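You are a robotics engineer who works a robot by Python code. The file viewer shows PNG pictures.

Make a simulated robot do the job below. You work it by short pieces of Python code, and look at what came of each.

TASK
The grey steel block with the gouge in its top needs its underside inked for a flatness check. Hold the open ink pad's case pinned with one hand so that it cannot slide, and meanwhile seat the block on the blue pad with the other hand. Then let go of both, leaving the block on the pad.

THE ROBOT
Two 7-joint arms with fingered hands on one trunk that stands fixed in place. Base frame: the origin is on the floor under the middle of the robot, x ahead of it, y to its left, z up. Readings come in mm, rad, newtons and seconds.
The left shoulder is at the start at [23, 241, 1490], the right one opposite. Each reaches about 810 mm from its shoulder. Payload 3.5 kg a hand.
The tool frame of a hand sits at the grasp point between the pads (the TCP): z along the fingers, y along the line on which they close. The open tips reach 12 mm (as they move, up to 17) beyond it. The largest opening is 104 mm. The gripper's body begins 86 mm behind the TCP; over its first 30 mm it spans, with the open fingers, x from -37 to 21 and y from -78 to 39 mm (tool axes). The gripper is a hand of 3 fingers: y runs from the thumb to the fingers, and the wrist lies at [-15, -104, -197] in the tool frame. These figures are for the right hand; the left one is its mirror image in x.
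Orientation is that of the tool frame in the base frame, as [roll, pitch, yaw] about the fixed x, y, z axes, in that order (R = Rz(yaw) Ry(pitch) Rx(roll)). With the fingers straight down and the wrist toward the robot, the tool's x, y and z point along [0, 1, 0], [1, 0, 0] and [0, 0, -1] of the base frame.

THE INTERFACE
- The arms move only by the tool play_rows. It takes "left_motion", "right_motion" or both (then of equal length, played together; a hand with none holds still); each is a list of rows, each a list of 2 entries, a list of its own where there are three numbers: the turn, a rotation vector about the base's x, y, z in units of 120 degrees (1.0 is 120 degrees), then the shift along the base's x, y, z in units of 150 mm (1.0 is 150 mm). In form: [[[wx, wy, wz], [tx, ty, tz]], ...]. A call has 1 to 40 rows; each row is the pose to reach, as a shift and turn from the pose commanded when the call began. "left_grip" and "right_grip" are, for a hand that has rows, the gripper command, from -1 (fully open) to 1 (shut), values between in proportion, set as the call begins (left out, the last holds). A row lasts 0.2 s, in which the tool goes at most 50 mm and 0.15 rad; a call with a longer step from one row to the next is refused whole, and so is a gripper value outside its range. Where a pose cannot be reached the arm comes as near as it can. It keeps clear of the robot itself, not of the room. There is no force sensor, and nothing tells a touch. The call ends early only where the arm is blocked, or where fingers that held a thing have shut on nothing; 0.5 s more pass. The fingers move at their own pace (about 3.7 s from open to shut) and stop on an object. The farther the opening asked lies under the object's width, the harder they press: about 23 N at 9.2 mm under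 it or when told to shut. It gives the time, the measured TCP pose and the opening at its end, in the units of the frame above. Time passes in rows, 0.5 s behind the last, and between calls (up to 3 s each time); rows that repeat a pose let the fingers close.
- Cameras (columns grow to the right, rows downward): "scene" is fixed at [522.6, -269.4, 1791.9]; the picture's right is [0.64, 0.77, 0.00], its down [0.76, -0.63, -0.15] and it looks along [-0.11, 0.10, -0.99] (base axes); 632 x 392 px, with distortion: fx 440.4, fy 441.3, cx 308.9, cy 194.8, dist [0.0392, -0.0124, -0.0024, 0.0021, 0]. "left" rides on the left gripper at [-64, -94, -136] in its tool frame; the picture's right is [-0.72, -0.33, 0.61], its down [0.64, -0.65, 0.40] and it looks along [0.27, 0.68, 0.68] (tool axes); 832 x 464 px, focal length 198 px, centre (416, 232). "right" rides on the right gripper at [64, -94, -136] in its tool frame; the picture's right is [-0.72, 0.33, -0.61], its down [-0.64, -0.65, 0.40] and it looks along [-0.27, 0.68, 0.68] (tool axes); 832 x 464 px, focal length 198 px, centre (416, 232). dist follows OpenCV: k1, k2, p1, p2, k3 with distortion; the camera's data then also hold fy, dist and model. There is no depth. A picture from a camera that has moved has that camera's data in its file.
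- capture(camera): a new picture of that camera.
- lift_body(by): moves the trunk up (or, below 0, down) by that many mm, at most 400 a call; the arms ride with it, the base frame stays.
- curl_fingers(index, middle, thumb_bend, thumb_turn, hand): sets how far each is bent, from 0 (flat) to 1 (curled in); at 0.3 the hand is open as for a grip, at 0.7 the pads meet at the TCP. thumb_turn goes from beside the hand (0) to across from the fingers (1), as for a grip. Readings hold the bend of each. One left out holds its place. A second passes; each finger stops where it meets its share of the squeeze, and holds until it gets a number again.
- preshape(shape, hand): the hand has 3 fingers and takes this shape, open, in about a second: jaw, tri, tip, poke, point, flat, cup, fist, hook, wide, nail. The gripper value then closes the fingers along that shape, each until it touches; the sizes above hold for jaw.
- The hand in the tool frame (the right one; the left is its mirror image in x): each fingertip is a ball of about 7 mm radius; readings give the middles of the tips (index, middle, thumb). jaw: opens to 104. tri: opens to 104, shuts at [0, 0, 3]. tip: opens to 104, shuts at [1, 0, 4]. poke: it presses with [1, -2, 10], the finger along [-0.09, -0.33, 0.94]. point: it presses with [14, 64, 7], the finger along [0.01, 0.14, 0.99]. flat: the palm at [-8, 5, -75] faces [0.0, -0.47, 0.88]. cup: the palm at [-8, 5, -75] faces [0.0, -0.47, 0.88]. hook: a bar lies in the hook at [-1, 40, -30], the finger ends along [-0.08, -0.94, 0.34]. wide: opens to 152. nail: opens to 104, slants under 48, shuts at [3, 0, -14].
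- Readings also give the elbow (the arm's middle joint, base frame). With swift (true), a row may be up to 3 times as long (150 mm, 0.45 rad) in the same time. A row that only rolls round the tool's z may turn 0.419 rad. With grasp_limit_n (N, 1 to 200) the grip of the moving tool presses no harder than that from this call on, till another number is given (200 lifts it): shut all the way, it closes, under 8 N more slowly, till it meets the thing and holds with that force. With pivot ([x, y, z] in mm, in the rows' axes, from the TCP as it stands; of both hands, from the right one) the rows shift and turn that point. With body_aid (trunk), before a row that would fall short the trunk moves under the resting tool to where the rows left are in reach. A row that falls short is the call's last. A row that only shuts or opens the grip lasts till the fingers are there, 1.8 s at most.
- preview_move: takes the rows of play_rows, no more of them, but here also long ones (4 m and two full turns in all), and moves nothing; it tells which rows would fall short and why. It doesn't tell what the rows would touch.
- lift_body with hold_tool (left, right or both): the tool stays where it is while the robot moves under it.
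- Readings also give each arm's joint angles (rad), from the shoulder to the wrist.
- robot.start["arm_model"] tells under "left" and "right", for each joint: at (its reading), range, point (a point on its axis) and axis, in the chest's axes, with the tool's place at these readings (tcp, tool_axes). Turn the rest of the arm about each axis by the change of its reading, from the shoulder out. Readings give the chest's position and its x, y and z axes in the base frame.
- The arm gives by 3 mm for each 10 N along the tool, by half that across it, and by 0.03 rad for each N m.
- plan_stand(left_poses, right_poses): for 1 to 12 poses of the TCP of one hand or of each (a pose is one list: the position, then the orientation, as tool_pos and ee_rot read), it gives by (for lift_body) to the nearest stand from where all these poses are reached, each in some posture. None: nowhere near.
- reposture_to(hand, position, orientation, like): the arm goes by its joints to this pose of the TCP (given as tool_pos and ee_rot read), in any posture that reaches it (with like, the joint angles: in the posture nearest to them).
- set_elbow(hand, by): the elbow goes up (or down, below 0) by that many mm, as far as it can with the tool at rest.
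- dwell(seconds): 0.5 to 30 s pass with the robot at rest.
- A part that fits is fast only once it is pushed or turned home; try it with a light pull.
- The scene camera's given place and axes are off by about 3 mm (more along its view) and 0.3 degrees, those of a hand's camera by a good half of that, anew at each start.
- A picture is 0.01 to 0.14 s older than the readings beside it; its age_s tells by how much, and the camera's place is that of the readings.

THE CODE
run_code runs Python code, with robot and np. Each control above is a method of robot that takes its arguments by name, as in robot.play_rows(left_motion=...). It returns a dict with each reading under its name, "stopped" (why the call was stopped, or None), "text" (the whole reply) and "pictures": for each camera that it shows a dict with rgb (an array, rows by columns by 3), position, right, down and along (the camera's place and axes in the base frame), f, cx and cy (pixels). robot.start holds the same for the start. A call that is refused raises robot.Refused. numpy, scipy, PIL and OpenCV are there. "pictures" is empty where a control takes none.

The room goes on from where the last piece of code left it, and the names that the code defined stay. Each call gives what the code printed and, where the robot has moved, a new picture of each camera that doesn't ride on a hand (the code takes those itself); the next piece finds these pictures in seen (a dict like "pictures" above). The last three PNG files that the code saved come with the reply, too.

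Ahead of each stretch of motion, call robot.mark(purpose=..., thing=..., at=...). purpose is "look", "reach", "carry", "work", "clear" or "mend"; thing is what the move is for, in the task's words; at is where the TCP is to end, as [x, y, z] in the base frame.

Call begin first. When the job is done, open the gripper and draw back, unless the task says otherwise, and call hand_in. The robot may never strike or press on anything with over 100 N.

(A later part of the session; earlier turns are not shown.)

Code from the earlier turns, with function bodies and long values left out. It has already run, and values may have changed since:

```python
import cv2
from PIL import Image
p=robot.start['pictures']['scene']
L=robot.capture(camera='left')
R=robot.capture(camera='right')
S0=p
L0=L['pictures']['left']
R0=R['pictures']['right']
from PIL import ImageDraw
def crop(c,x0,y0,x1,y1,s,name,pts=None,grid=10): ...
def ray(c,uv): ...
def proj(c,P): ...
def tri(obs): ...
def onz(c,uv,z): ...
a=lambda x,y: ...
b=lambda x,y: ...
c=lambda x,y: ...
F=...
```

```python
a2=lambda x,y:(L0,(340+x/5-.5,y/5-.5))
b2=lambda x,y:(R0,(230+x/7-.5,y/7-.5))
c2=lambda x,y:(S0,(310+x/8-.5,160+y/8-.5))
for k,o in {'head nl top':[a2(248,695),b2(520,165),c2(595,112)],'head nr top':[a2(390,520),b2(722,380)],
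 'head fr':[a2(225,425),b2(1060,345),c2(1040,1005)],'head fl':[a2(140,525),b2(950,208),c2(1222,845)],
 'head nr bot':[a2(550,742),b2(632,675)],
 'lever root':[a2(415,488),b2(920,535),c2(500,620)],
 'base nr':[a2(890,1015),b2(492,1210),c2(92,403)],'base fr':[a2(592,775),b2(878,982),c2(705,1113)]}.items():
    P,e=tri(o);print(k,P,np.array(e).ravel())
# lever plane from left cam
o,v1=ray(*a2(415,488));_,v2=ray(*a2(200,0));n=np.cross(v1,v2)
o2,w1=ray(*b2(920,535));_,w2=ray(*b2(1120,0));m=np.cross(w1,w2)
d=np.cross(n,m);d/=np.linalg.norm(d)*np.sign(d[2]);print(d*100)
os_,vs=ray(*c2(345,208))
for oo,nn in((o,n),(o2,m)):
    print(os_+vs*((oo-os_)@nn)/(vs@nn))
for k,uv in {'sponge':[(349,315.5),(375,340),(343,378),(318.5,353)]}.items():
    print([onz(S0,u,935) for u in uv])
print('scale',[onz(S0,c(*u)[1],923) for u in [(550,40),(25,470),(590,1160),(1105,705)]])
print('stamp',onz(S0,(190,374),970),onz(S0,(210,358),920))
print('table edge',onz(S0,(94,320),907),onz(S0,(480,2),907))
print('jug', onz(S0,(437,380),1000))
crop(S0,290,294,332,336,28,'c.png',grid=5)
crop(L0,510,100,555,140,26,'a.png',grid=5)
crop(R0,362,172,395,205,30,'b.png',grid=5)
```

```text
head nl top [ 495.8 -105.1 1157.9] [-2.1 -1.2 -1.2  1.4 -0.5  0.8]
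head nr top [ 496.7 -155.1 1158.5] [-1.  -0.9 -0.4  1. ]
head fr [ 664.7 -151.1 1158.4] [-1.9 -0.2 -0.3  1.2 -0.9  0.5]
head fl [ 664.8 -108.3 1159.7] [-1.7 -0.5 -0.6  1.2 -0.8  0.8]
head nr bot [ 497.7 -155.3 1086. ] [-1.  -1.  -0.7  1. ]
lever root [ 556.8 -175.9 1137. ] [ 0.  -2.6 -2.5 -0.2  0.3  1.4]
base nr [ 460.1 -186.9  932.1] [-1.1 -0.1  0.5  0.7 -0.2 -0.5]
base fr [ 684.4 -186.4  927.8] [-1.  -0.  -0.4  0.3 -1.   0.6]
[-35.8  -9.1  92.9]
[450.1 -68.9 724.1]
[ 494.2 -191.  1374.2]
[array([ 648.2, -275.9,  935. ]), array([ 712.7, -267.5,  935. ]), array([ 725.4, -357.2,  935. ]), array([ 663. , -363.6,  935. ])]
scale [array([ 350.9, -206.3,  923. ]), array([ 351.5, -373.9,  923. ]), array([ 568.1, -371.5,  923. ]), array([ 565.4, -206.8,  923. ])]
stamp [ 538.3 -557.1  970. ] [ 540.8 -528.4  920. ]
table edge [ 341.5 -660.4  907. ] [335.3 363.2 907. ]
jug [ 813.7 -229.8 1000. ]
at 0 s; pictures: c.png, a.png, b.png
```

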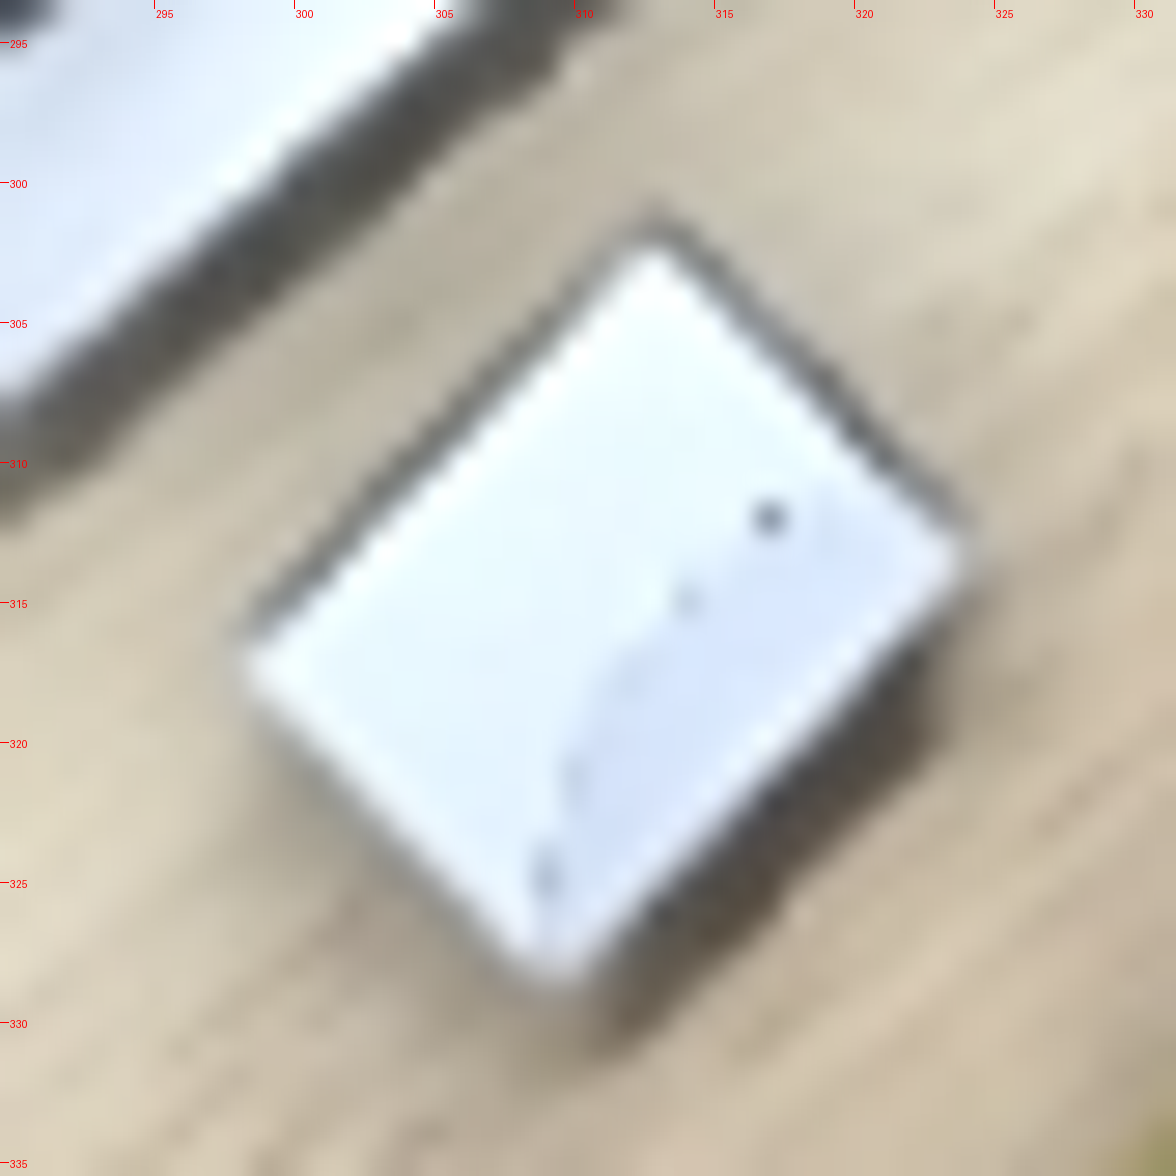

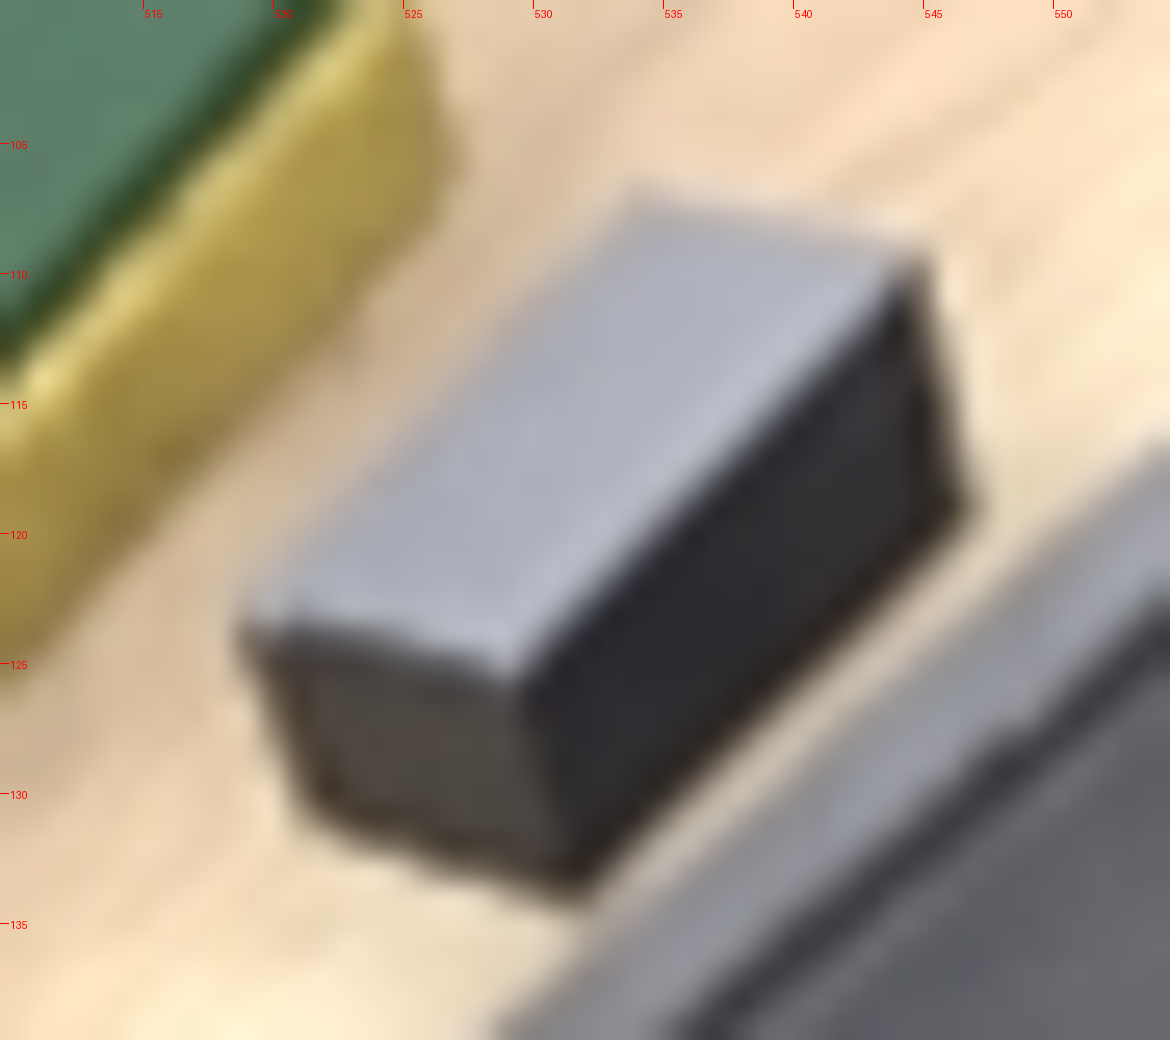

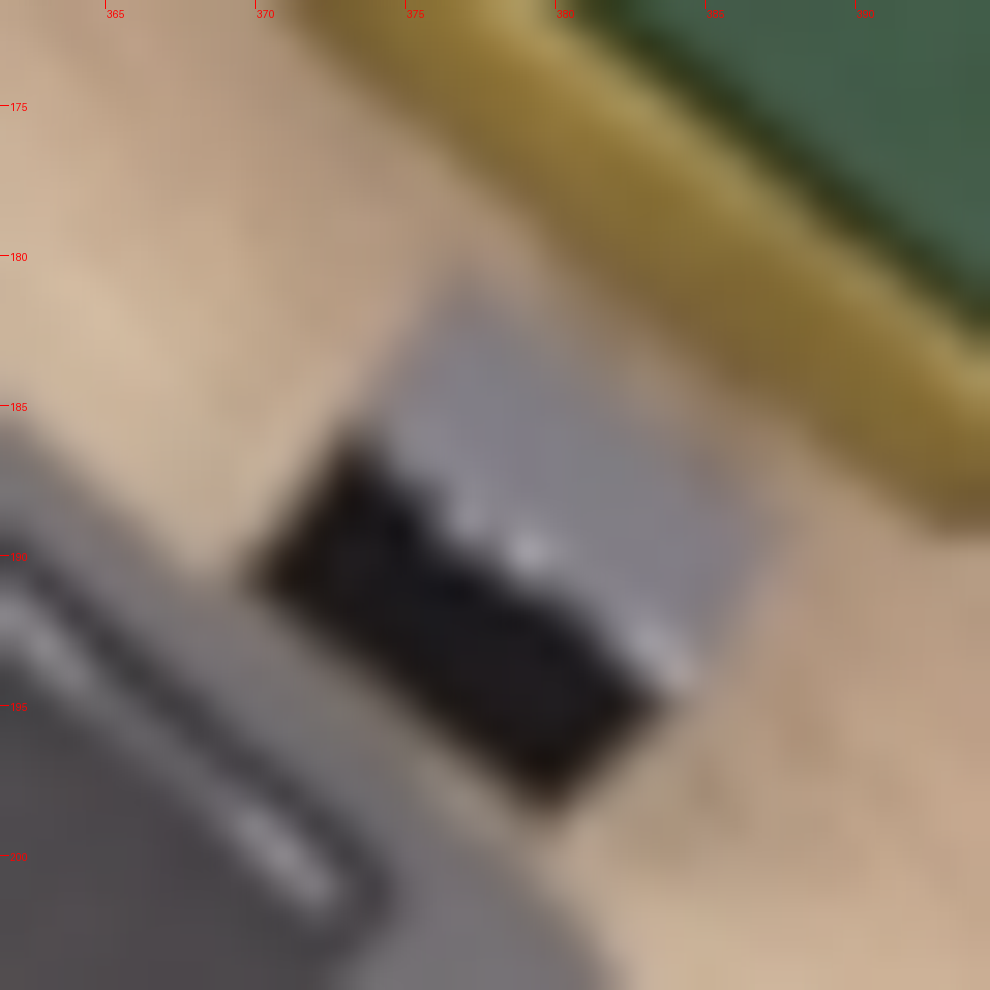

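```python
from scipy.spatial.transform import Rotation as Rot, Slerp
R_def=Rot.from_matrix(np.array([[0,1,0],[1,0,0],[0,0,-1.]]).T)
def Rz(d): return Rot.from_euler('z',d,degrees=True)
def Ry(d): return Rot.from_euler('y',d,degrees=True)
def Rx(d): return Rot.from_euler('x',d,degrees=True)
def pose(P,R): return [float(x) for x in P]+[float(x) for x in R.as_euler('xyz')]
def Rgr(tilt,yaw=6): return Rz(yaw)*Ry(-tilt)*Rz(90)*R_def
def Rpin(head,pitch,roll=0): return Rz(head)*Rx(roll)*Ry(-pitch)*R_def
for tilt in (0,10,15,20,25,30):
    r=robot.plan_stand(right_poses=[pose((602,-332,920),Rgr(tilt)),pose((602,-332,990),Rgr(tilt)),pose((440,-305,950),Rgr(tilt,0))])
    print(tilt,r['text'])
for head,pitch in ((-45,0),(-45,10),(-45,20),(-45,30),(-35,20),(-55,20)):
    r=robot.plan_stand(left_poses=[pose((505,-255,935),Rpin(head,pitch))])
    print(head,pitch,r['text'])
print(r.keys())
```

```text
0 by: None
10 by: -500.0
15 by: -500.0
20 by: -500.0
25 by: -500.0
30 by: -500.0
-45 0 by: -500.0
-45 10 by: -500.0
-45 20 by: -400.0
-45 30 by: -400.0
-35 20 by: -500.0
-55 20 by: -500.0
dict_keys(['stopped', 'text', 'by', 'pictures'])
at 0 s; pictures: scene
```

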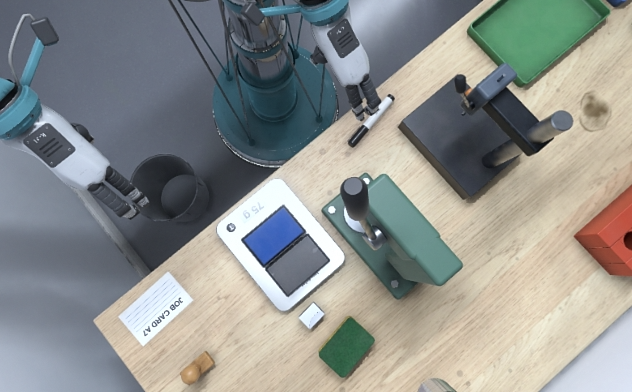

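```python
from scipy.optimize import least_squares
AM=robot.start['arm_model']
def fk(hand,q,chest=None,cax=None):
    m=AM[hand];Rm=np.eye(3);t=np.zeros(3);pts=[]
    for i in range(7):
        p_=np.array(m['point'][i]);ax=np.array(m['axis'][i]);ax=ax/np.linalg.norm(ax)
        pts.append(Rm@p_+t)
        Ri=Rot.from_rotvec(ax*(q[i]-m['at'][i])).as_matrix()
        t=t+Rm@(p_-Ri@p_);Rm=Rm@Ri
    P=Rm@np.array(m['tcp'])+t;T=Rm@np.array(m['tool_axes']).T
    C=np.array(robot.start['chest axes'] if cax is None else cax).T
    ch=np.array(robot.start['chest position'] if chest is None else chest)
    return C@P+ch,Rot.from_matrix(C@T),np.array(pts)@C.T+ch
def ik(hand,P,R,q0,by=0,w=0.5):
    ch=np.array(robot.start['chest position'])+[0,0,by]
    lo,hi=np.array(AM[hand]['range']).T
    q0=np.clip(q0,lo+1e-3,hi-1e-3)
    def f(q):
        p_,r_,_=fk(hand,q,ch)
        return np.r_[p_-P,200*(r_*R.inv()).as_rotvec(),w*(q-q0)]
    s=least_squares(f,q0,bounds=(lo,hi))
    return s.x,np.linalg.norm(s.fun[:6]),fk(hand,s.x,ch)[2]
qL=np.array(robot.start['left_joint angles']);qR=np.array(robot.start['right_joint angles'])
print(fk('left',qL)[0],fk('right',qR)[0])
f2=lambda q:np.array2string(np.array(q),precision=2)
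for by in (-200,-250,-300,-350,-400,-500):
    for tilt in (15,30):
        q,e,pts=ik('right',np.array([602,-332,920]),Rgr(tilt),qR,by);print('R',by,tilt,round(e,1),f2(q),pts[3],pts[5])
    for head,pitch in ((-45,20),(-45,35),(-55,30)):
        q,e,pts=ik('left',np.array([505,-255,935]),Rpin(head,pitch),qL,by);print('L',by,head,pitch,round(e,1),f2(q),pts[3],pts[5])
```

```text
[ 341.4  -57.3 1115.6] [ 256.5 -399.  1192.7]
R -200 15 21.7 [ 1.25  0.42 -1.43  0.2  -0.93  1.27  0.95] [ 295.2 -337.6 1201.9] [ 547.5 -427.1 1120.3]
R -200 30 0.0 [ 1.18  0.58 -1.4   0.45 -0.81  1.1   0.8 ] [ 271.  -380.9 1189.7] [ 527.8 -444.8 1098.4]
L -200 -45 20 0.0 [ 0.98 -0.39 -1.34  0.69  0.36 -0.5   0.61] [ 248.1  101.  1144.3] [ 398.6 -127.2 1084.6]
L -200 -45 35 0.0 [ 0.87 -0.28 -1.39  0.82 -0.37 -0.34  1.26] [ 238.9  129.3 1110.1] [ 375.2 -103.9 1036.7]
L -200 -55 30 0.0 [ 1.09 -0.28 -1.7   0.74  0.15 -0.15  1.14] [ 268.5  128.9 1153.6] [ 408.9  -91.5 1053.6]
R -250 15 13.2 [ 1.34  0.43 -1.47  0.2  -0.91  1.37  1.  ] [ 300.9 -340.4 1176.3] [ 558.5 -432.3 1117.2]
R -250 30 0.0 [ 1.24  0.71 -1.38  0.71 -0.9   1.08  0.98] [ 256.9 -415.4 1162.3] [ 527.8 -444.8 1098.4]
L -250 -45 20 0.0 [ 1.02 -0.33 -1.26  0.89  0.38 -0.67  0.58] [ 260.3  115.5 1100.7] [ 398.6 -127.2 1084.6]
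L -250 -45 35 0.0 [ 0.95 -0.22 -1.41  1.03 -0.13 -0.49  1.11] [ 259.   147.7 1075.6] [ 375.2 -103.9 1036.7]
L -250 -55 30 0.0 [ 1.16 -0.21 -1.62  0.94  0.38 -0.3   0.9 ] [ 285.5  150.6 1120.4] [ 408.9  -91.5 1053.6]
R -300 15 7.5 [ 1.44  0.44 -1.52  0.2  -0.9   1.45  1.06] [ 304.8 -342.2 1151.4] [ 566.2 -435.7 1115.5]
R -300 30 0.0 [ 1.31  0.77 -1.37  0.84 -0.96  1.11  1.11] [ 250.5 -431.5 1134.1] [ 527.8 -444.8 1098.4]
L -300 -45 20 0.0 [ 1.06 -0.32 -1.18  1.    0.41 -0.81  0.53] [ 269.   119.8 1062.5] [ 398.6 -127.2 1084.6]
L -300 -45 35 0.0 [ 1.02 -0.19 -1.37  1.16  0.03 -0.6   0.99] [ 272.5  156.4 1041.8] [ 375.2 -103.9 1036.7]
L -300 -55 30 0.0 [ 1.14 -0.17 -1.42  1.08  0.53 -0.46  0.61] [ 289.1  160.8 1071.1] [ 408.9  -91.5 1053.6]
R -350 15 4.6 [ 1.53  0.44 -1.56  0.2  -0.88  1.53  1.11] [ 306.8 -343.2 1127.1] [ 570.1 -437.4 1114.8]
R -350 30 0.0 [ 1.4   0.81 -1.36  0.9  -0.99  1.17  1.21] [ 248.  -439.3 1105.5] [ 527.8 -444.8 1098.4]
L -350 -45 20 0.0 [ 1.12 -0.33 -1.1   1.06  0.44 -0.93  0.49] [ 275.9  118.  1028.8] [ 398.6 -127.2 1084.6]
L -350 -45 35 0.0 [ 1.08 -0.18 -1.3   1.25  0.15 -0.71  0.88] [ 282.2  158.5 1008.1] [ 375.2 -103.9 1036.7]
L -350 -55 30 0.0 [ 1.13 -0.18 -1.24  1.16  0.59 -0.62  0.44] [ 289.5  159.7 1022.8] [ 408.9  -91.5 1053.6]
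R -400 15 23.5 [-1.15  2.57  0.52  0.81 -0.01  1.18  1.07] [ 270.9 -392.8 1171.7] [ 542.6 -432.3 1117.1]
R -400 30 0.0 [ 1.49  0.82 -1.35  0.92 -1.01  1.24  1.29] [ 248.7 -441.2 1077.4] [ 527.8 -444.8 1098.4]
L -400 -45 20 0.0 [ 1.19 -0.36 -1.01  1.09  0.47 -1.03  0.45] [281.3 112.3 999.8] [ 398.6 -127.2 1084.6]
L -400 -45 35 0.0 [ 1.14 -0.2  -1.21  1.3   0.25 -0.8   0.78] [289.3 155.4 975.5] [ 375.2 -103.9 1036.7]
L -400 -55 30 0.0 [ 1.16 -0.21 -1.1   1.2   0.62 -0.76  0.35] [291.6 152.6 983.1] [ 408.9  -91.5 1053.6]
R -500 15 20.8 [-1.15  2.57  0.9   0.59 -0.35  1.45  1.28] [ 272.2 -385.9 1080.1] [ 546.  -434.5 1111.5]
R -500 30 0.0 [-0.98  2.57  0.45  0.81  0.11  1.22  0.97] [ 252.8 -394.3 1112.1] [ 527.8 -444.8 1098.4]
L -500 -45 20 0.0 [ 1.42 -0.4  -0.92  1.02  0.61 -1.15  0.42] [290.2 101.6 965.4] [ 398.6 -127.2 1084.6]
L -500 -45 35 0.0 [ 1.27 -0.26 -1.03  1.31  0.39 -0.98  0.62] [298.2 138.  918.8] [ 375.2 -103.9 1036.7]
L -500 -55 30 0.0 [ 1.28 -0.3  -0.89  1.18  0.67 -0.97  0.25] [296.8 130.5 925.2] [ 408.9  -91.5 1053.6]
at 0 s; pictures: none, as the robot has not moved
```

```python
Rt=Ry(-60)*R_def
wr=Rt.apply([-15,-104,-197])
for z in (1490,1400,1300,1200,1100,1000):
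    out=[]
    for x in (500,540,560,580,600,620,660,720):
        r=robot.plan_stand(right_poses=[pose(np.array([x,-260,z])-wr,Rt)])
        out.append(r['by'])
    print(z,out)
print(robot.plan_stand(right_poses=[pose((602,-332,920),R_def)])['by'])
def rows_to(P0,R0_,poses):
    return [[list(map(float,(R*R0_.inv()).as_rotvec()/np.radians(120))),list(map(float,(np.array(P)-P0)/150))] for P,R in poses]
st=robot.start
PR=np.array(st['right_tool_pos']);RR=Rot.from_euler('xyz',st['right_ee_rot'])
PL=np.array(st['left_tool_pos']);RL=Rot.from_euler('xyz',st['left_ee_rot'])
print(robot.preview_move(right_motion=rows_to(PR,RR,[((602,-332,920),Rgr(30))]))['text'])
print(robot.preview_move(left_motion=rows_to(PL,RL,[((505,-255,935),Rpin(-50,25))]))['text'])
```

```text
1490 [0.0, 0.0, 0.0, None, None, None, None, None]
1400 [-100.0, -100.0, -100.0, -100.0, None, None, None, None]
1300 [-200.0, -300.0, -300.0, -300.0, -300.0, None, None, None]
1200 [-200.0, -300.0, -400.0, -500.0, -500.0, -500.0, None, None]
1100 [-300.0, -400.0, -400.0, -500.0, -500.0, -500.0, -500.0, None]
1000 [-300.0, -400.0, -400.0, -500.0, -500.0, -500.0, -500.0, None]
-300.0
right hand would fall short: row 1 (row 1: the arm is stretched; short by 82.0 mm and 0.332 rad; the last pose is in reach with the trunk moved by -250.0 mm; with body_aid the robot looks for a place from which the rows are in reach)
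right fingertips at the last pose, as now bent (base frame): [[593.0, -274.0, 914.0], [608.0, -272.0, 922.0], [610.0, -390.0, 918.0]]
left hand would fall short: row 1 (row 1: the arm would meet the robot's body; short by 103.0 mm and 0.314 rad; the last pose is in reach with the trunk moved by -250.0 mm; with body_aid the robot looks for a place from which the rows are in reach)
left fingertips at the last pose, as now bent (base frame): [[534.0, -300.0, 956.0], [548.0, -290.0, 955.0], [471.0, -214.0, 907.0]]
at 0 s; pictures: scene
```

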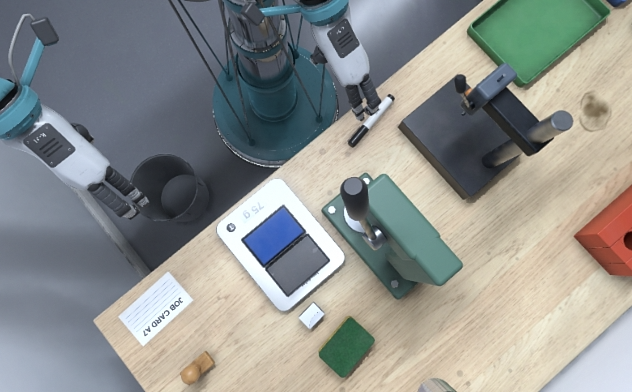

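```python
robot.mark(purpose='reach',thing="the open ink pad's case",at=[515,-254,935])
r=robot.preshape(shape='poke',hand='left');print(r['text'])
S1=robot.capture(camera='scene')['pictures']['scene'];L1=robot.capture(camera='left')['pictures']['left'];R1=robot.capture(camera='right')['pictures']['right']
crop(S1,230,0,410,140,7,'c.png');crop(L1,150,120,600,464,3,'a.png',grid=20);crop(S1,0,0,170,230,6,'b.png')
```

```text
t: 1.6
left_tool_pos: [342.7, -56.9, 1116.4]
left_ee_rot: [3.141, 0.0, 1.572]
left_gripper_width: 0.1
left_shape: poke
left_bend: [0.66, 0.92, 1.0, 0.93]
left_fingertips: [[-2.0, 6.0, 4.9], [8.9, -3.5, -45.0], [-11.6, -0.7, -36.7]]
left_joint angles: [0.578, 0.038, -1.288, 1.843, -0.063, -1.785, 1.274]
left_elbow: [192.9, 225.5, 1240.7]
right_tool_pos: [256.2, -399.4, 1192.8]
right_ee_rot: [3.14, -0.002, 1.57]
right_gripper_width: 103.7
right_shape: jaw
right_bend: [0.3, 0.3, 0.3, 0.97]
right_fingertips: [[6.5, 58.2, 3.4], [-10.7, 59.2, 3.6], [0.0, -59.6, 1.8]]
right_joint angles: [0.017, 2.114, -0.942, 2.498, -0.155, -0.501, 2.018]
right_elbow: [35.7, -511.4, 1623.8]
trunk travel left (down, up): [-584.0, 170.0]
chest position: [2.0, 0.0, 1490.3]
chest axes: [[1.0, 0.0, -0.0071], [0.0, 1.0, 0.0], [0.0071, 0.0, 1.0]]
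at 2 s; pictures: scene, c.png, a.png, b.png
```

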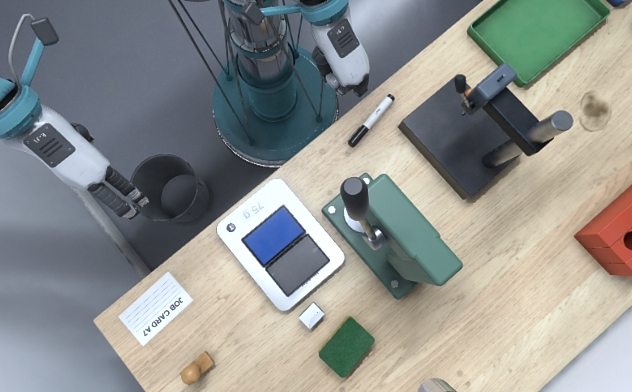

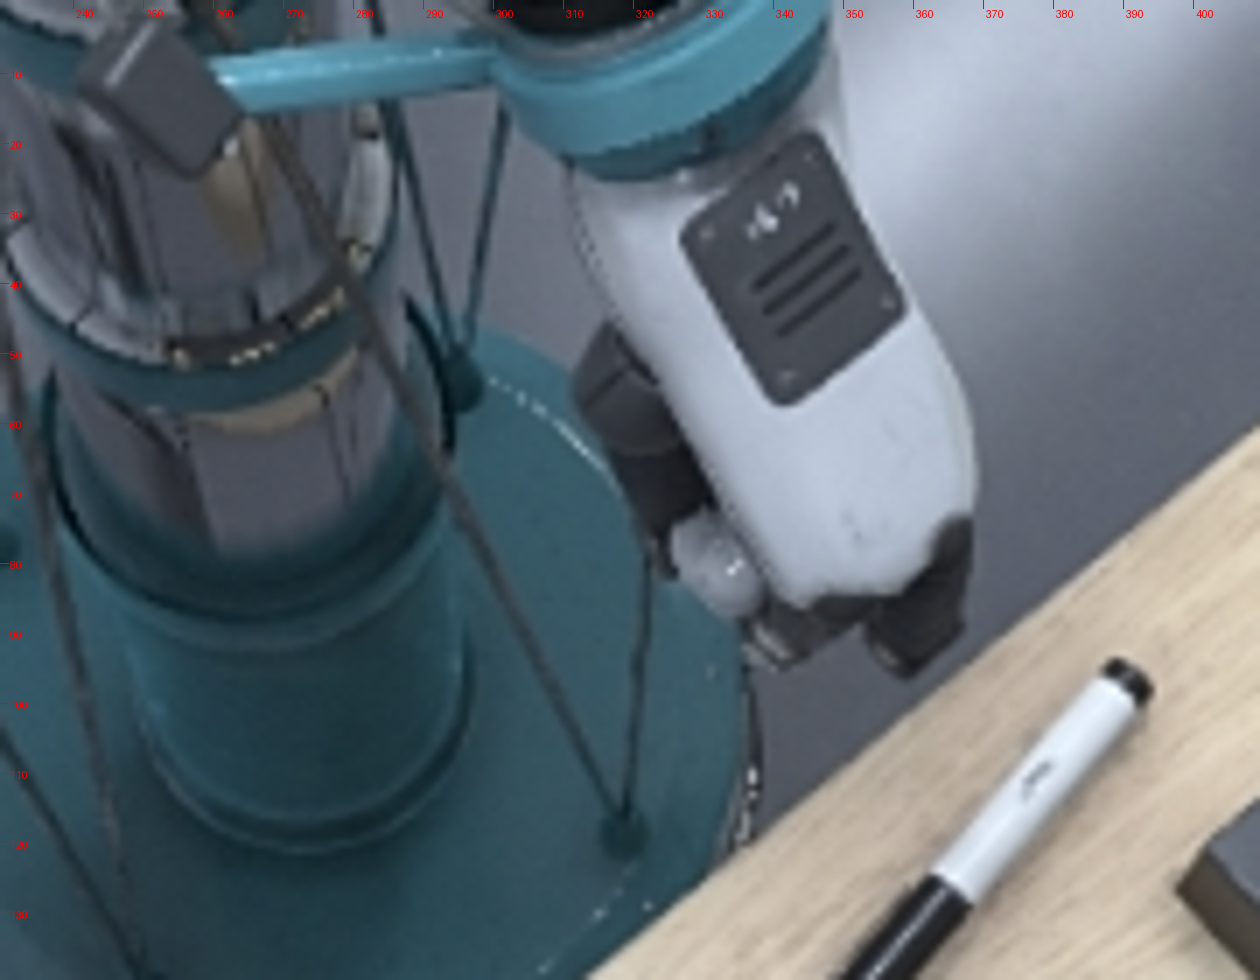

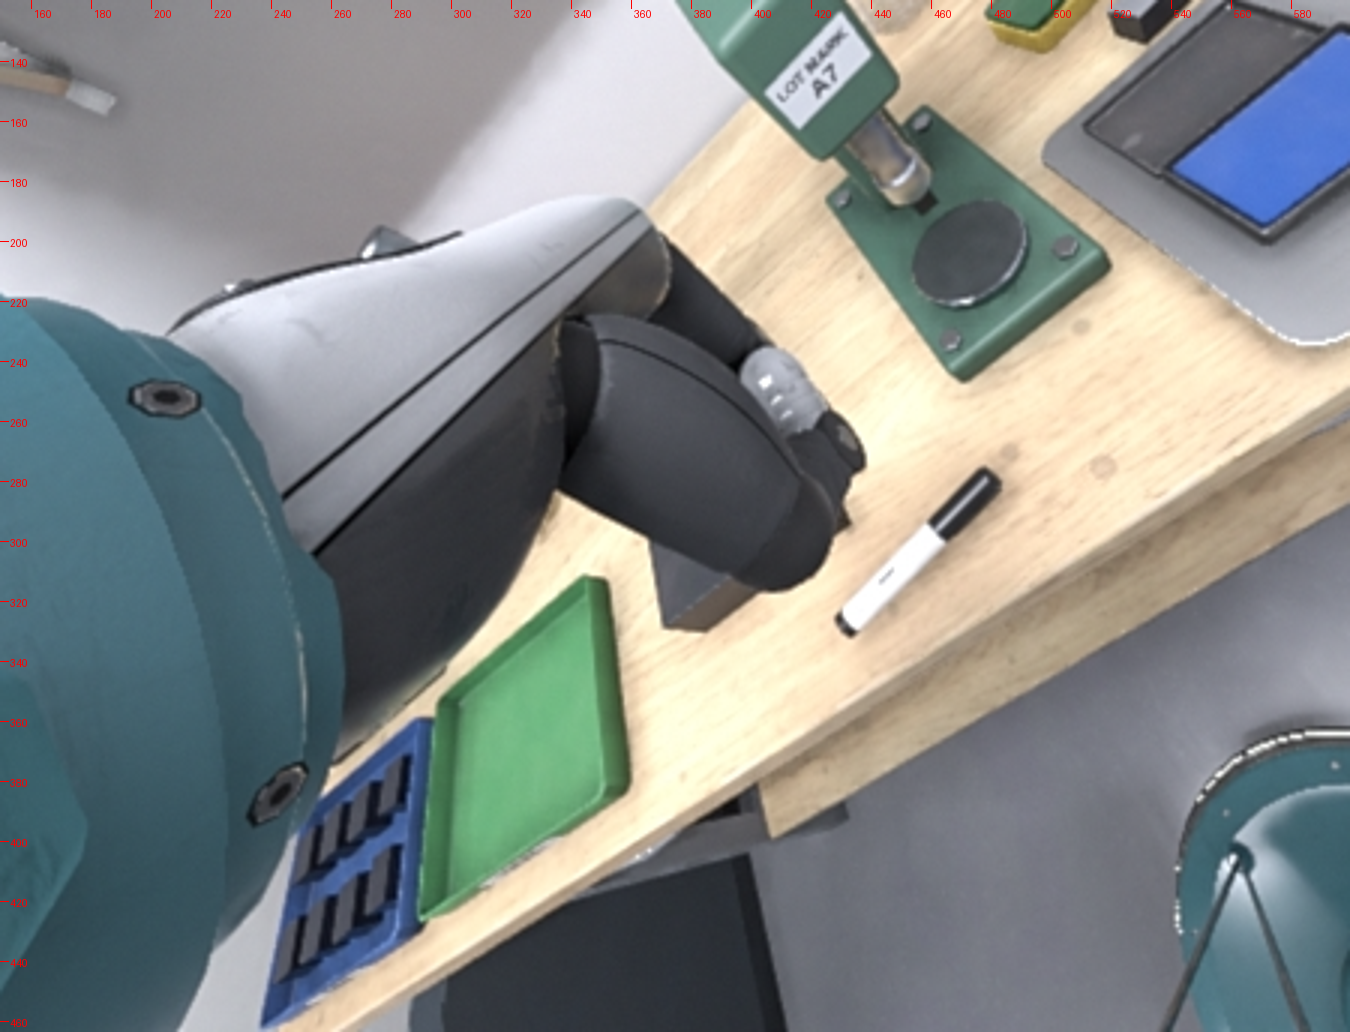

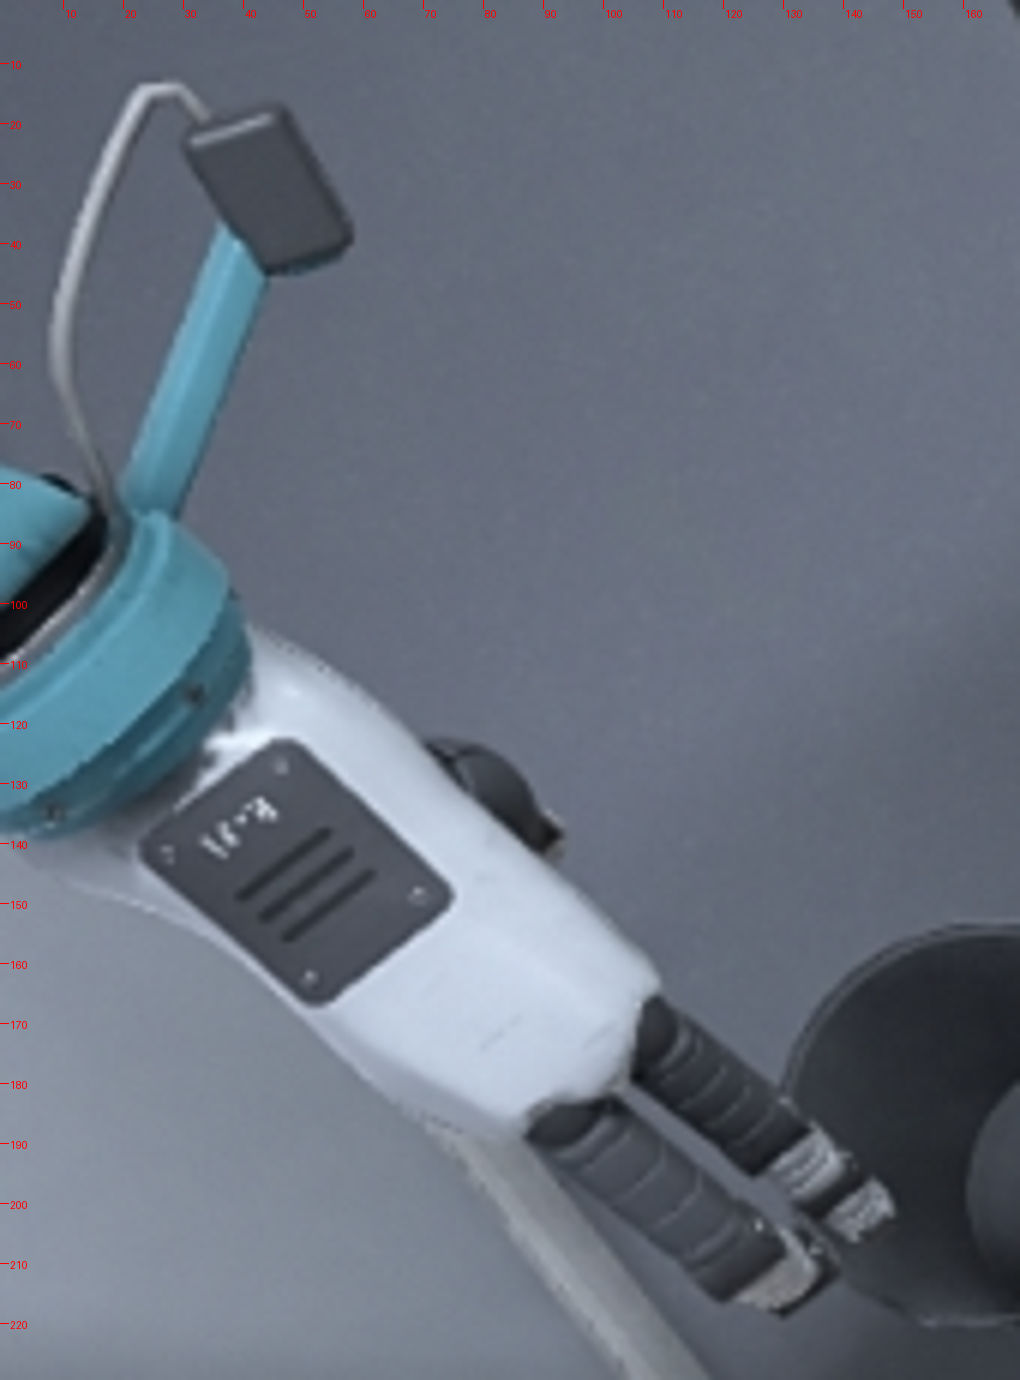

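```python
ims=[robot.capture(camera='left')['pictures']['left'] for _ in range(4)]
La=dict(ims[0]);La['rgb']=np.mean([i['rgb'] for i in ims],0).astype(np.uint8)
def ortho(c,x0,x1,y0,y1,z,s,name=None,gain=1):
    xs=np.arange(x1,x0,-1/s);ys=np.arange(y1,y0,-1/s)
    X,Y=np.meshgrid(xs,ys,indexing='ij')
    P=np.stack([X,Y,np.full_like(X,z)],-1)-c['position']
    u=P@c['right']/(P@c['along']);v=P@c['down']/(P@c['along'])
    k1,k2,p1,p2,k3=c.get('dist',np.zeros(5));r2=u*u+v*v;g=1+k1*r2+k2*r2*r2
    U=(u*g+2*p1*u*v+p2*(r2+2*u*u))*c['f']+c['cx'];V=(v*g+p1*(r2+2*v*v)+2*p2*u*v)*c.get('fy',c['f'])+c['cy']
    o=cv2.remap(c['rgb'],U.astype('f4'),V.astype('f4'),cv2.INTER_CUBIC)
    im=Image.fromarray(np.clip(o.astype(float)*gain,0,255).astype(np.uint8));d=ImageDraw.Draw(im)
    g_=10 if s>=5 else 20
    for x in range(int(x0//g_+1)*g_,int(x1),g_): d.line([(0,(x1-x)*s),(8,(x1-x)*s)],fill='red');d.text((10,(x1-x)*s-5),str(x),fill='red')
    for y in range(int(y0//g_+1)*g_,int(y1),g_): d.line([((y1-y)*s,0),((y1-y)*s,8)],fill='red');d.text(((y1-y)*s-10,10),str(y),fill='red')
    if name: im.save(name)
    return im
ortho(La,330,600,380,680,932,4,'a.png',1.6)
ortho(La,560,660,-385,-285,930,10,'b.png')
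ortho(S1,560,660,-385,-285,930,10,'c.png')
```

```text
at 2 s; pictures: a.png, b.png, c.png
```

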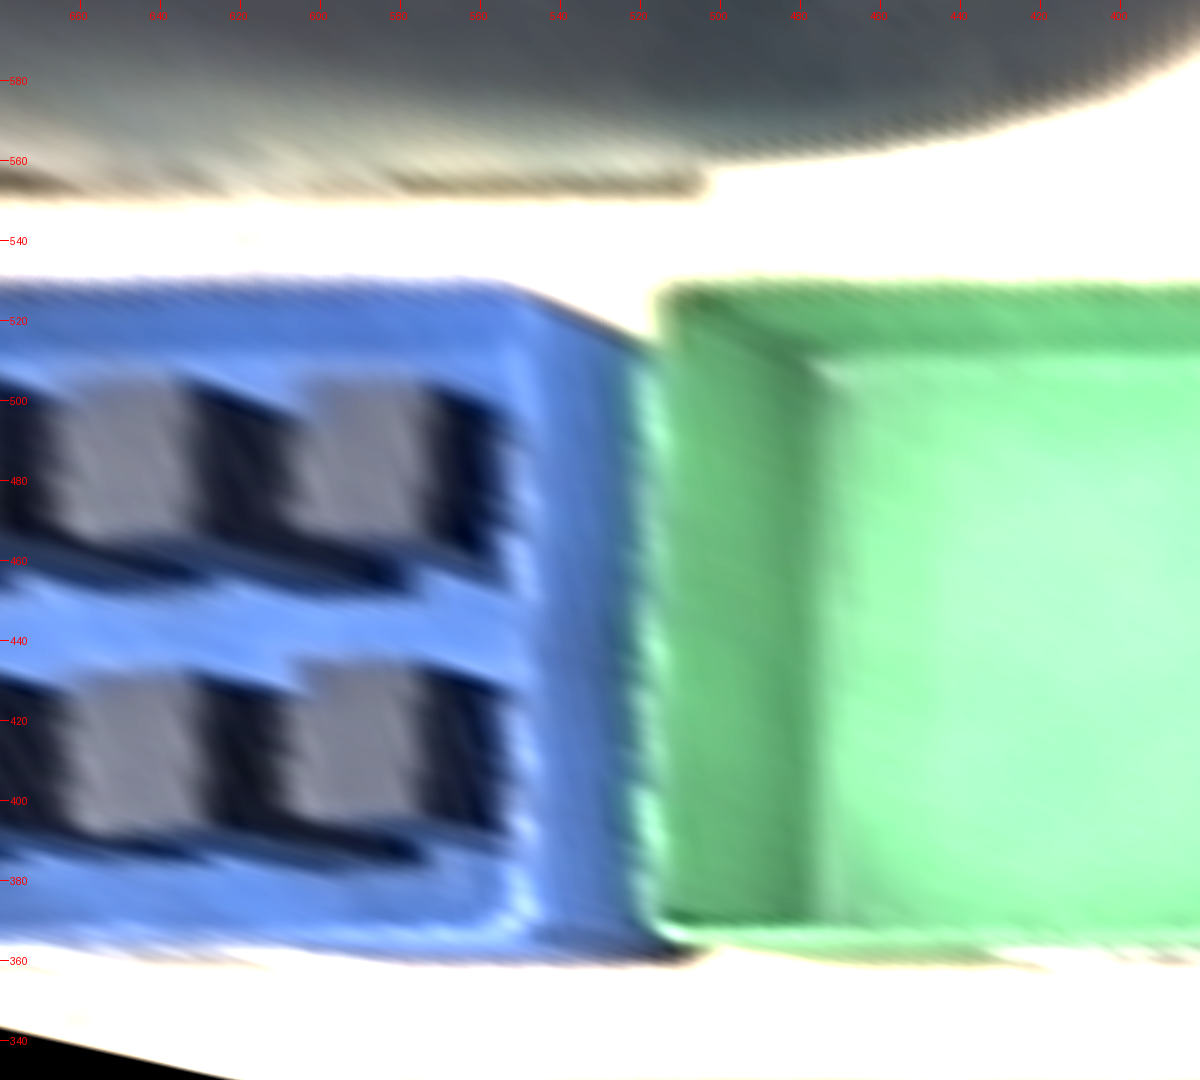

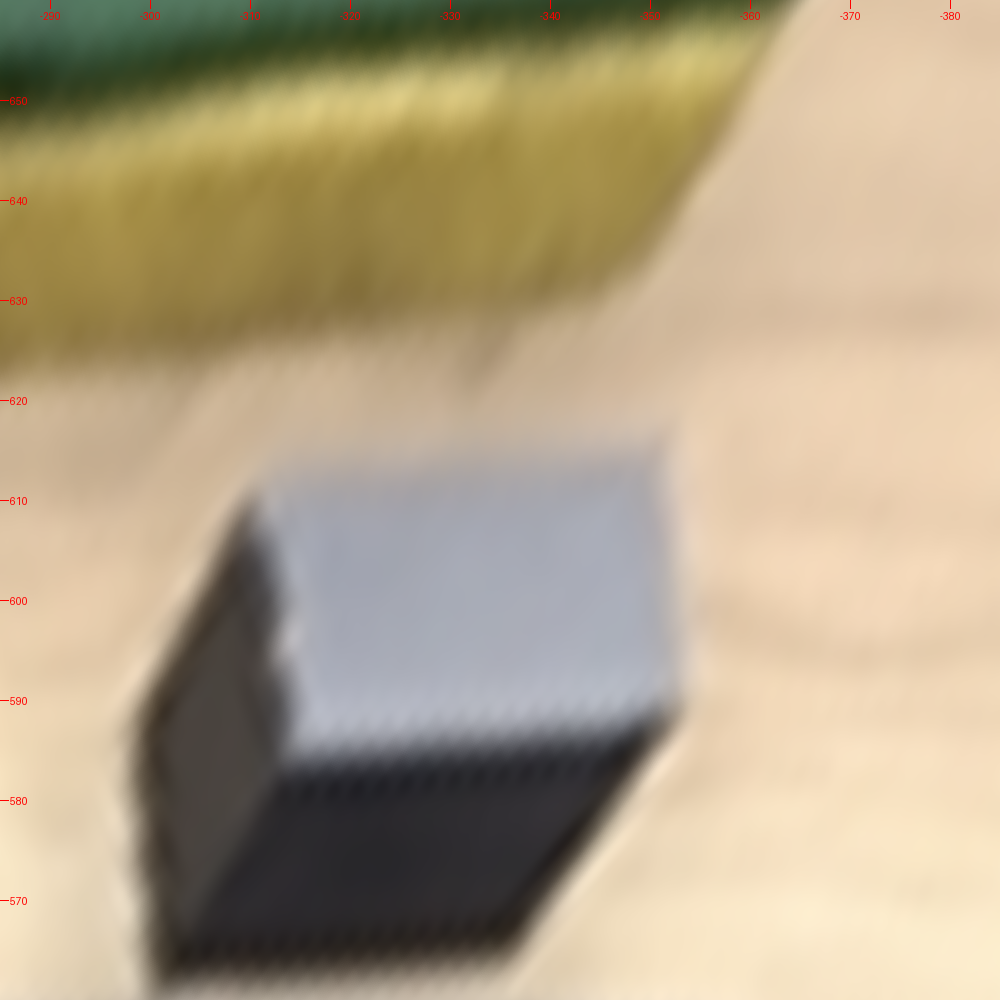

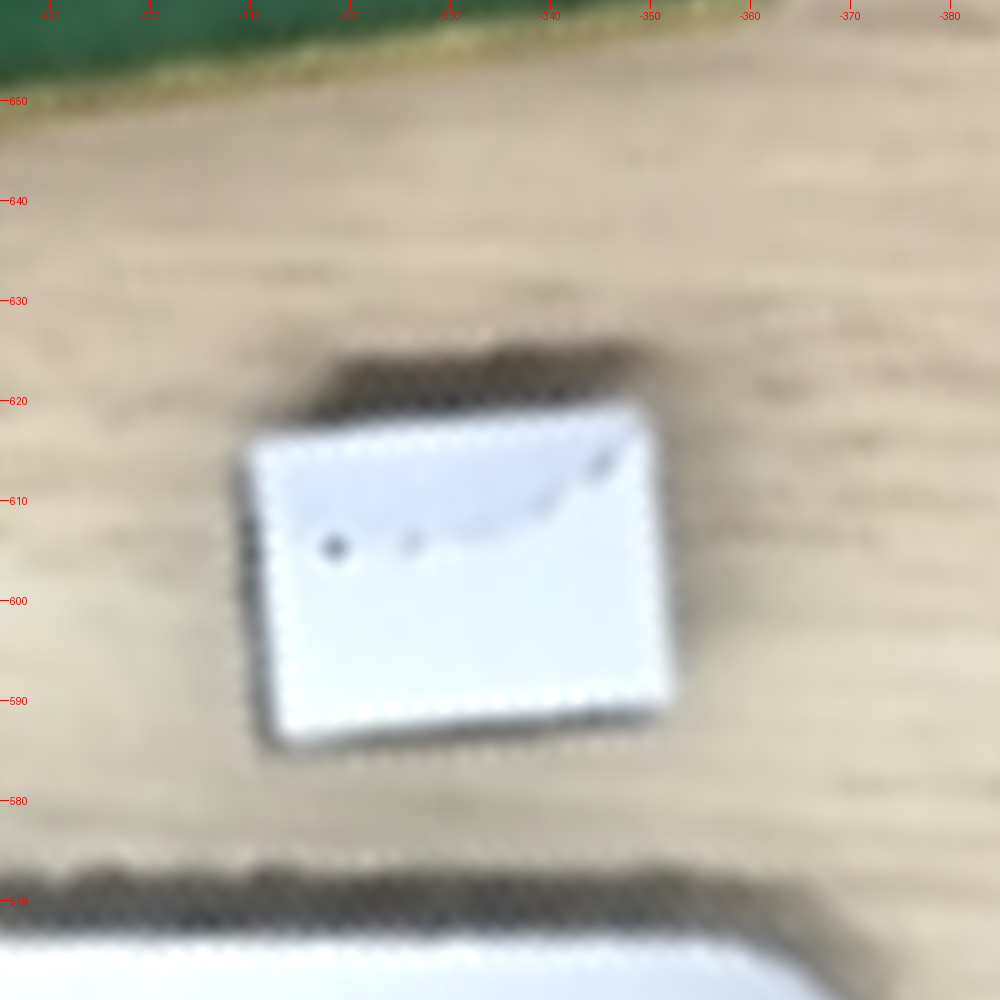

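```python
ortho(La,350,540,530,830,932,4,'a.png',1.6)
def caps(segs,step=6):
    out=[]
    for A,B,r in segs:
        A=np.array(A,float);B=np.array(B,float);n=max(2,int(np.linalg.norm(B-A)/step)+1)
        out+=[np.r_[A+(B-A)*t,r] for t in np.linspace(0,1,n)]
    return np.array(out)
body=[((-15,-104,-197),(-15,-70,-152),36),((-12,-65,-145),(-8,-35,-112),30),((-8,-35,-112),(-6,10,-88),27),
      ((8,25,-78),(-16,25,-78),14),((64,-94,-136),(72,-112,-155),16),((72,-112,-155),(15,-80,-165),8)]
def hand_model(kind,w=40):
    if kind=='poke':
        s=body+[((10,27,-72),(6,27,-35),10),((6,27,-35),(2,6,5),8),((-16,27,-72),(-14,10,-32),11),((-14,10,-32),(-9,-3,-45),9),
                ((5,-35,-105),(8,-38,-62),18),((8,-38,-55),(12,-1,-37),10)]
        m=caps(s);m[:,0]*=-1;return m
    h=w/2+7;k=27+(h-7)*.62
    return caps(body+[((10,27,-75),(9,k,-40),11),((9,k,-40),(6,h,4),8),((-16,27,-75),(-15,k+3,-42),11),((-15,k+3,-42),(-11,h,4),8),
                ((5,-35,-105),(3,-30-h*.4,-58),18),((3,-30-h*.4,-50),(0,-h,3),9)])
def place(m,P,R): return np.c_[R.apply(m[:,:3])+P,m[:,3]]
def dss(A,B): return (np.linalg.norm(A[:,None,:3]-B[None,:,:3],axis=2)-A[:,None,3]-B[None,:,3]).min()
def dbox(A,lo,hi): return (np.linalg.norm(np.maximum(0,np.maximum(np.array(lo)-A[:,:3],A[:,:3]-np.array(hi))),axis=1)-A[:,3]).min()
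press_s=caps([((557,-180,1120),(557,-160,1120),20),((557,-178,1137),(494,-188,1374),16),((522,-130,975),(522,-130,1090),17)])
def dpress(A): return min(dss(A,press_s),dbox(A,(493,-159,1082),(667,-101,1162)),dbox(A,(458,-189,900),(686,-72,942)),dbox(A,(610,-155,900),(667,-105,1162)))
tipL=np.array([-2,6,4.9]);mL=hand_model('poke')
res=[]
for tilt,pyaw in ((20,0),(20,-15),(25,0)):
  Rpl=place(hand_model('jaw',56),np.array([440,-305,950]),Rgr(tilt,pyaw));Rg=place(hand_model('jaw',64),np.array([602,-332,920]),Rgr(tilt))
  res=[]
  for px in (500,510,520,528):
   for py in (-254,-260):
    for head in (-30,-35,-40,-45,-50,-55):
     for pitch in (20,28,35):
      for roll in (-15,0,15):
        R_=Rpin(head,pitch,roll);P_=np.array([px,py,932])-R_.apply(tipL);A=place(mL,P_,R_)
        d=(dpress(A),dss(A,Rpl),dss(A,Rg))
        res.append((min(d),px,py,head,pitch,roll,*d,dbox(A,(404,-345,900),(476,-237,938))))
  res.sort(reverse=True);print(tilt,pyaw);print(np.array(res[:8]));print(np.array([x for x in res if x[5]==0][:5]))
```

```text
20 0
[[  24.2  500.  -254.   -40.    20.   -15.    24.2   25.3   55.    16. ]
 [  24.   500.  -260.   -45.    20.   -15.    24.    24.4   51.    16. ]
 [  23.9  520.  -260.   -35.    20.   -15.    24.7   23.9   36.5   25.7]
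 [  23.9  510.  -260.   -40.    20.   -15.    24.7   23.9   43.5   24.4]
 [  23.8  510.  -254.   -35.    20.   -15.    26.1   23.8   47.8   24.2]
 [  23.7  528.  -254.   -30.    20.   -15.    23.7   27.8   35.9   27.7]
 [  23.6  528.  -260.   -30.    20.   -15.    25.8   23.6   31.7   26.3]
 [  23.1  520.  -254.   -30.    20.   -15.    28.5   23.1   41.3   25.6]]
[[  22.5  528.  -260.   -40.    28.     0.    23.6   22.5   36.1   18.1]
 [  22.1  510.  -254.   -45.    20.     0.    26.7   22.1   48.3   22.6]
 [  21.9  500.  -254.   -55.    20.     0.    22.3   21.9   57.9   16. ]
 [  21.9  510.  -254.   -50.    20.     0.    21.9   27.5   48.8   22.9]
 [  21.9  510.  -260.   -50.    20.     0.    21.9   22.2   45.7   22.8]]
20 -15
[[  22.3  528.  -254.   -30.    20.   -15.    23.7   22.3   35.9   27.7]
 [  21.7  510.  -254.   -50.    20.     0.    21.9   21.7   48.8   22.9]
 [  21.6  528.  -260.   -35.    28.   -15.    21.6   24.3   35.6   20.3]
 [  21.6  520.  -260.   -35.    28.   -15.    21.6   21.8   42.3   18.9]
 [  21.5  520.  -254.   -35.    20.   -15.    21.5   24.3   40.5   26.8]
 [  21.5  510.  -254.   -35.    20.   -15.    26.1   21.5   47.8   24.2]
 [  21.5  500.  -254.   -45.    20.   -15.    21.5   21.9   54.4   16. ]
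 [  21.3  510.  -254.   -40.    20.   -15.    21.3   26.2   47.1   25. ]]
[[  21.7  510.  -254.   -50.    20.     0.    21.9   21.7   48.8   22.9]
 [  21.1  520.  -254.   -45.    20.     0.    21.1   22.7   40.2   25. ]
 [  20.3  528.  -254.   -40.    20.     0.    21.5   20.3   33.6   26.3]
 [  20.2  528.  -260.   -45.    28.     0.    20.2   25.    36.2   19.8]
 [  20.2  520.  -260.   -45.    28.     0.    20.2   21.7   42.9   17.8]]
25 0
[[  25.8  528.  -260.   -30.    20.   -15.    25.8   26.3   30.1   26.3]
 [  25.4  510.  -254.   -35.    20.   -15.    26.1   25.4   45.6   24.2]
 [  25.3  520.  -254.   -30.    20.   -15.    28.5   25.3   39.6   25.6]
 [  24.7  510.  -260.   -40.    20.   -15.    24.7   25.8   40.8   24.4]
 [  24.7  520.  -260.   -35.    20.   -15.    24.7   26.2   34.5   25.7]
 [  24.2  500.  -254.   -40.    20.   -15.    24.2   26.5   52.2   16. ]
 [  24.   500.  -260.   -45.    20.   -15.    24.    25.6   47.9   16. ]
 [  23.7  510.  -254.   -45.    20.     0.    26.7   23.7   45.1   22.6]]
[[  23.7  510.  -254.   -45.    20.     0.    26.7   23.7   45.1   22.6]
 [  23.6  528.  -260.   -40.    28.     0.    23.6   24.5   33.5   18.1]
 [  23.1  520.  -254.   -40.    20.     0.    28.6   23.1   37.1   24.1]
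 [  22.8  528.  -254.   -35.    28.     0.    23.    22.8   36.8   18.1]
 [  22.3  500.  -254.   -55.    20.     0.    22.3   22.8   54.2   16. ]]
at 2 s; pictures: a.png
```

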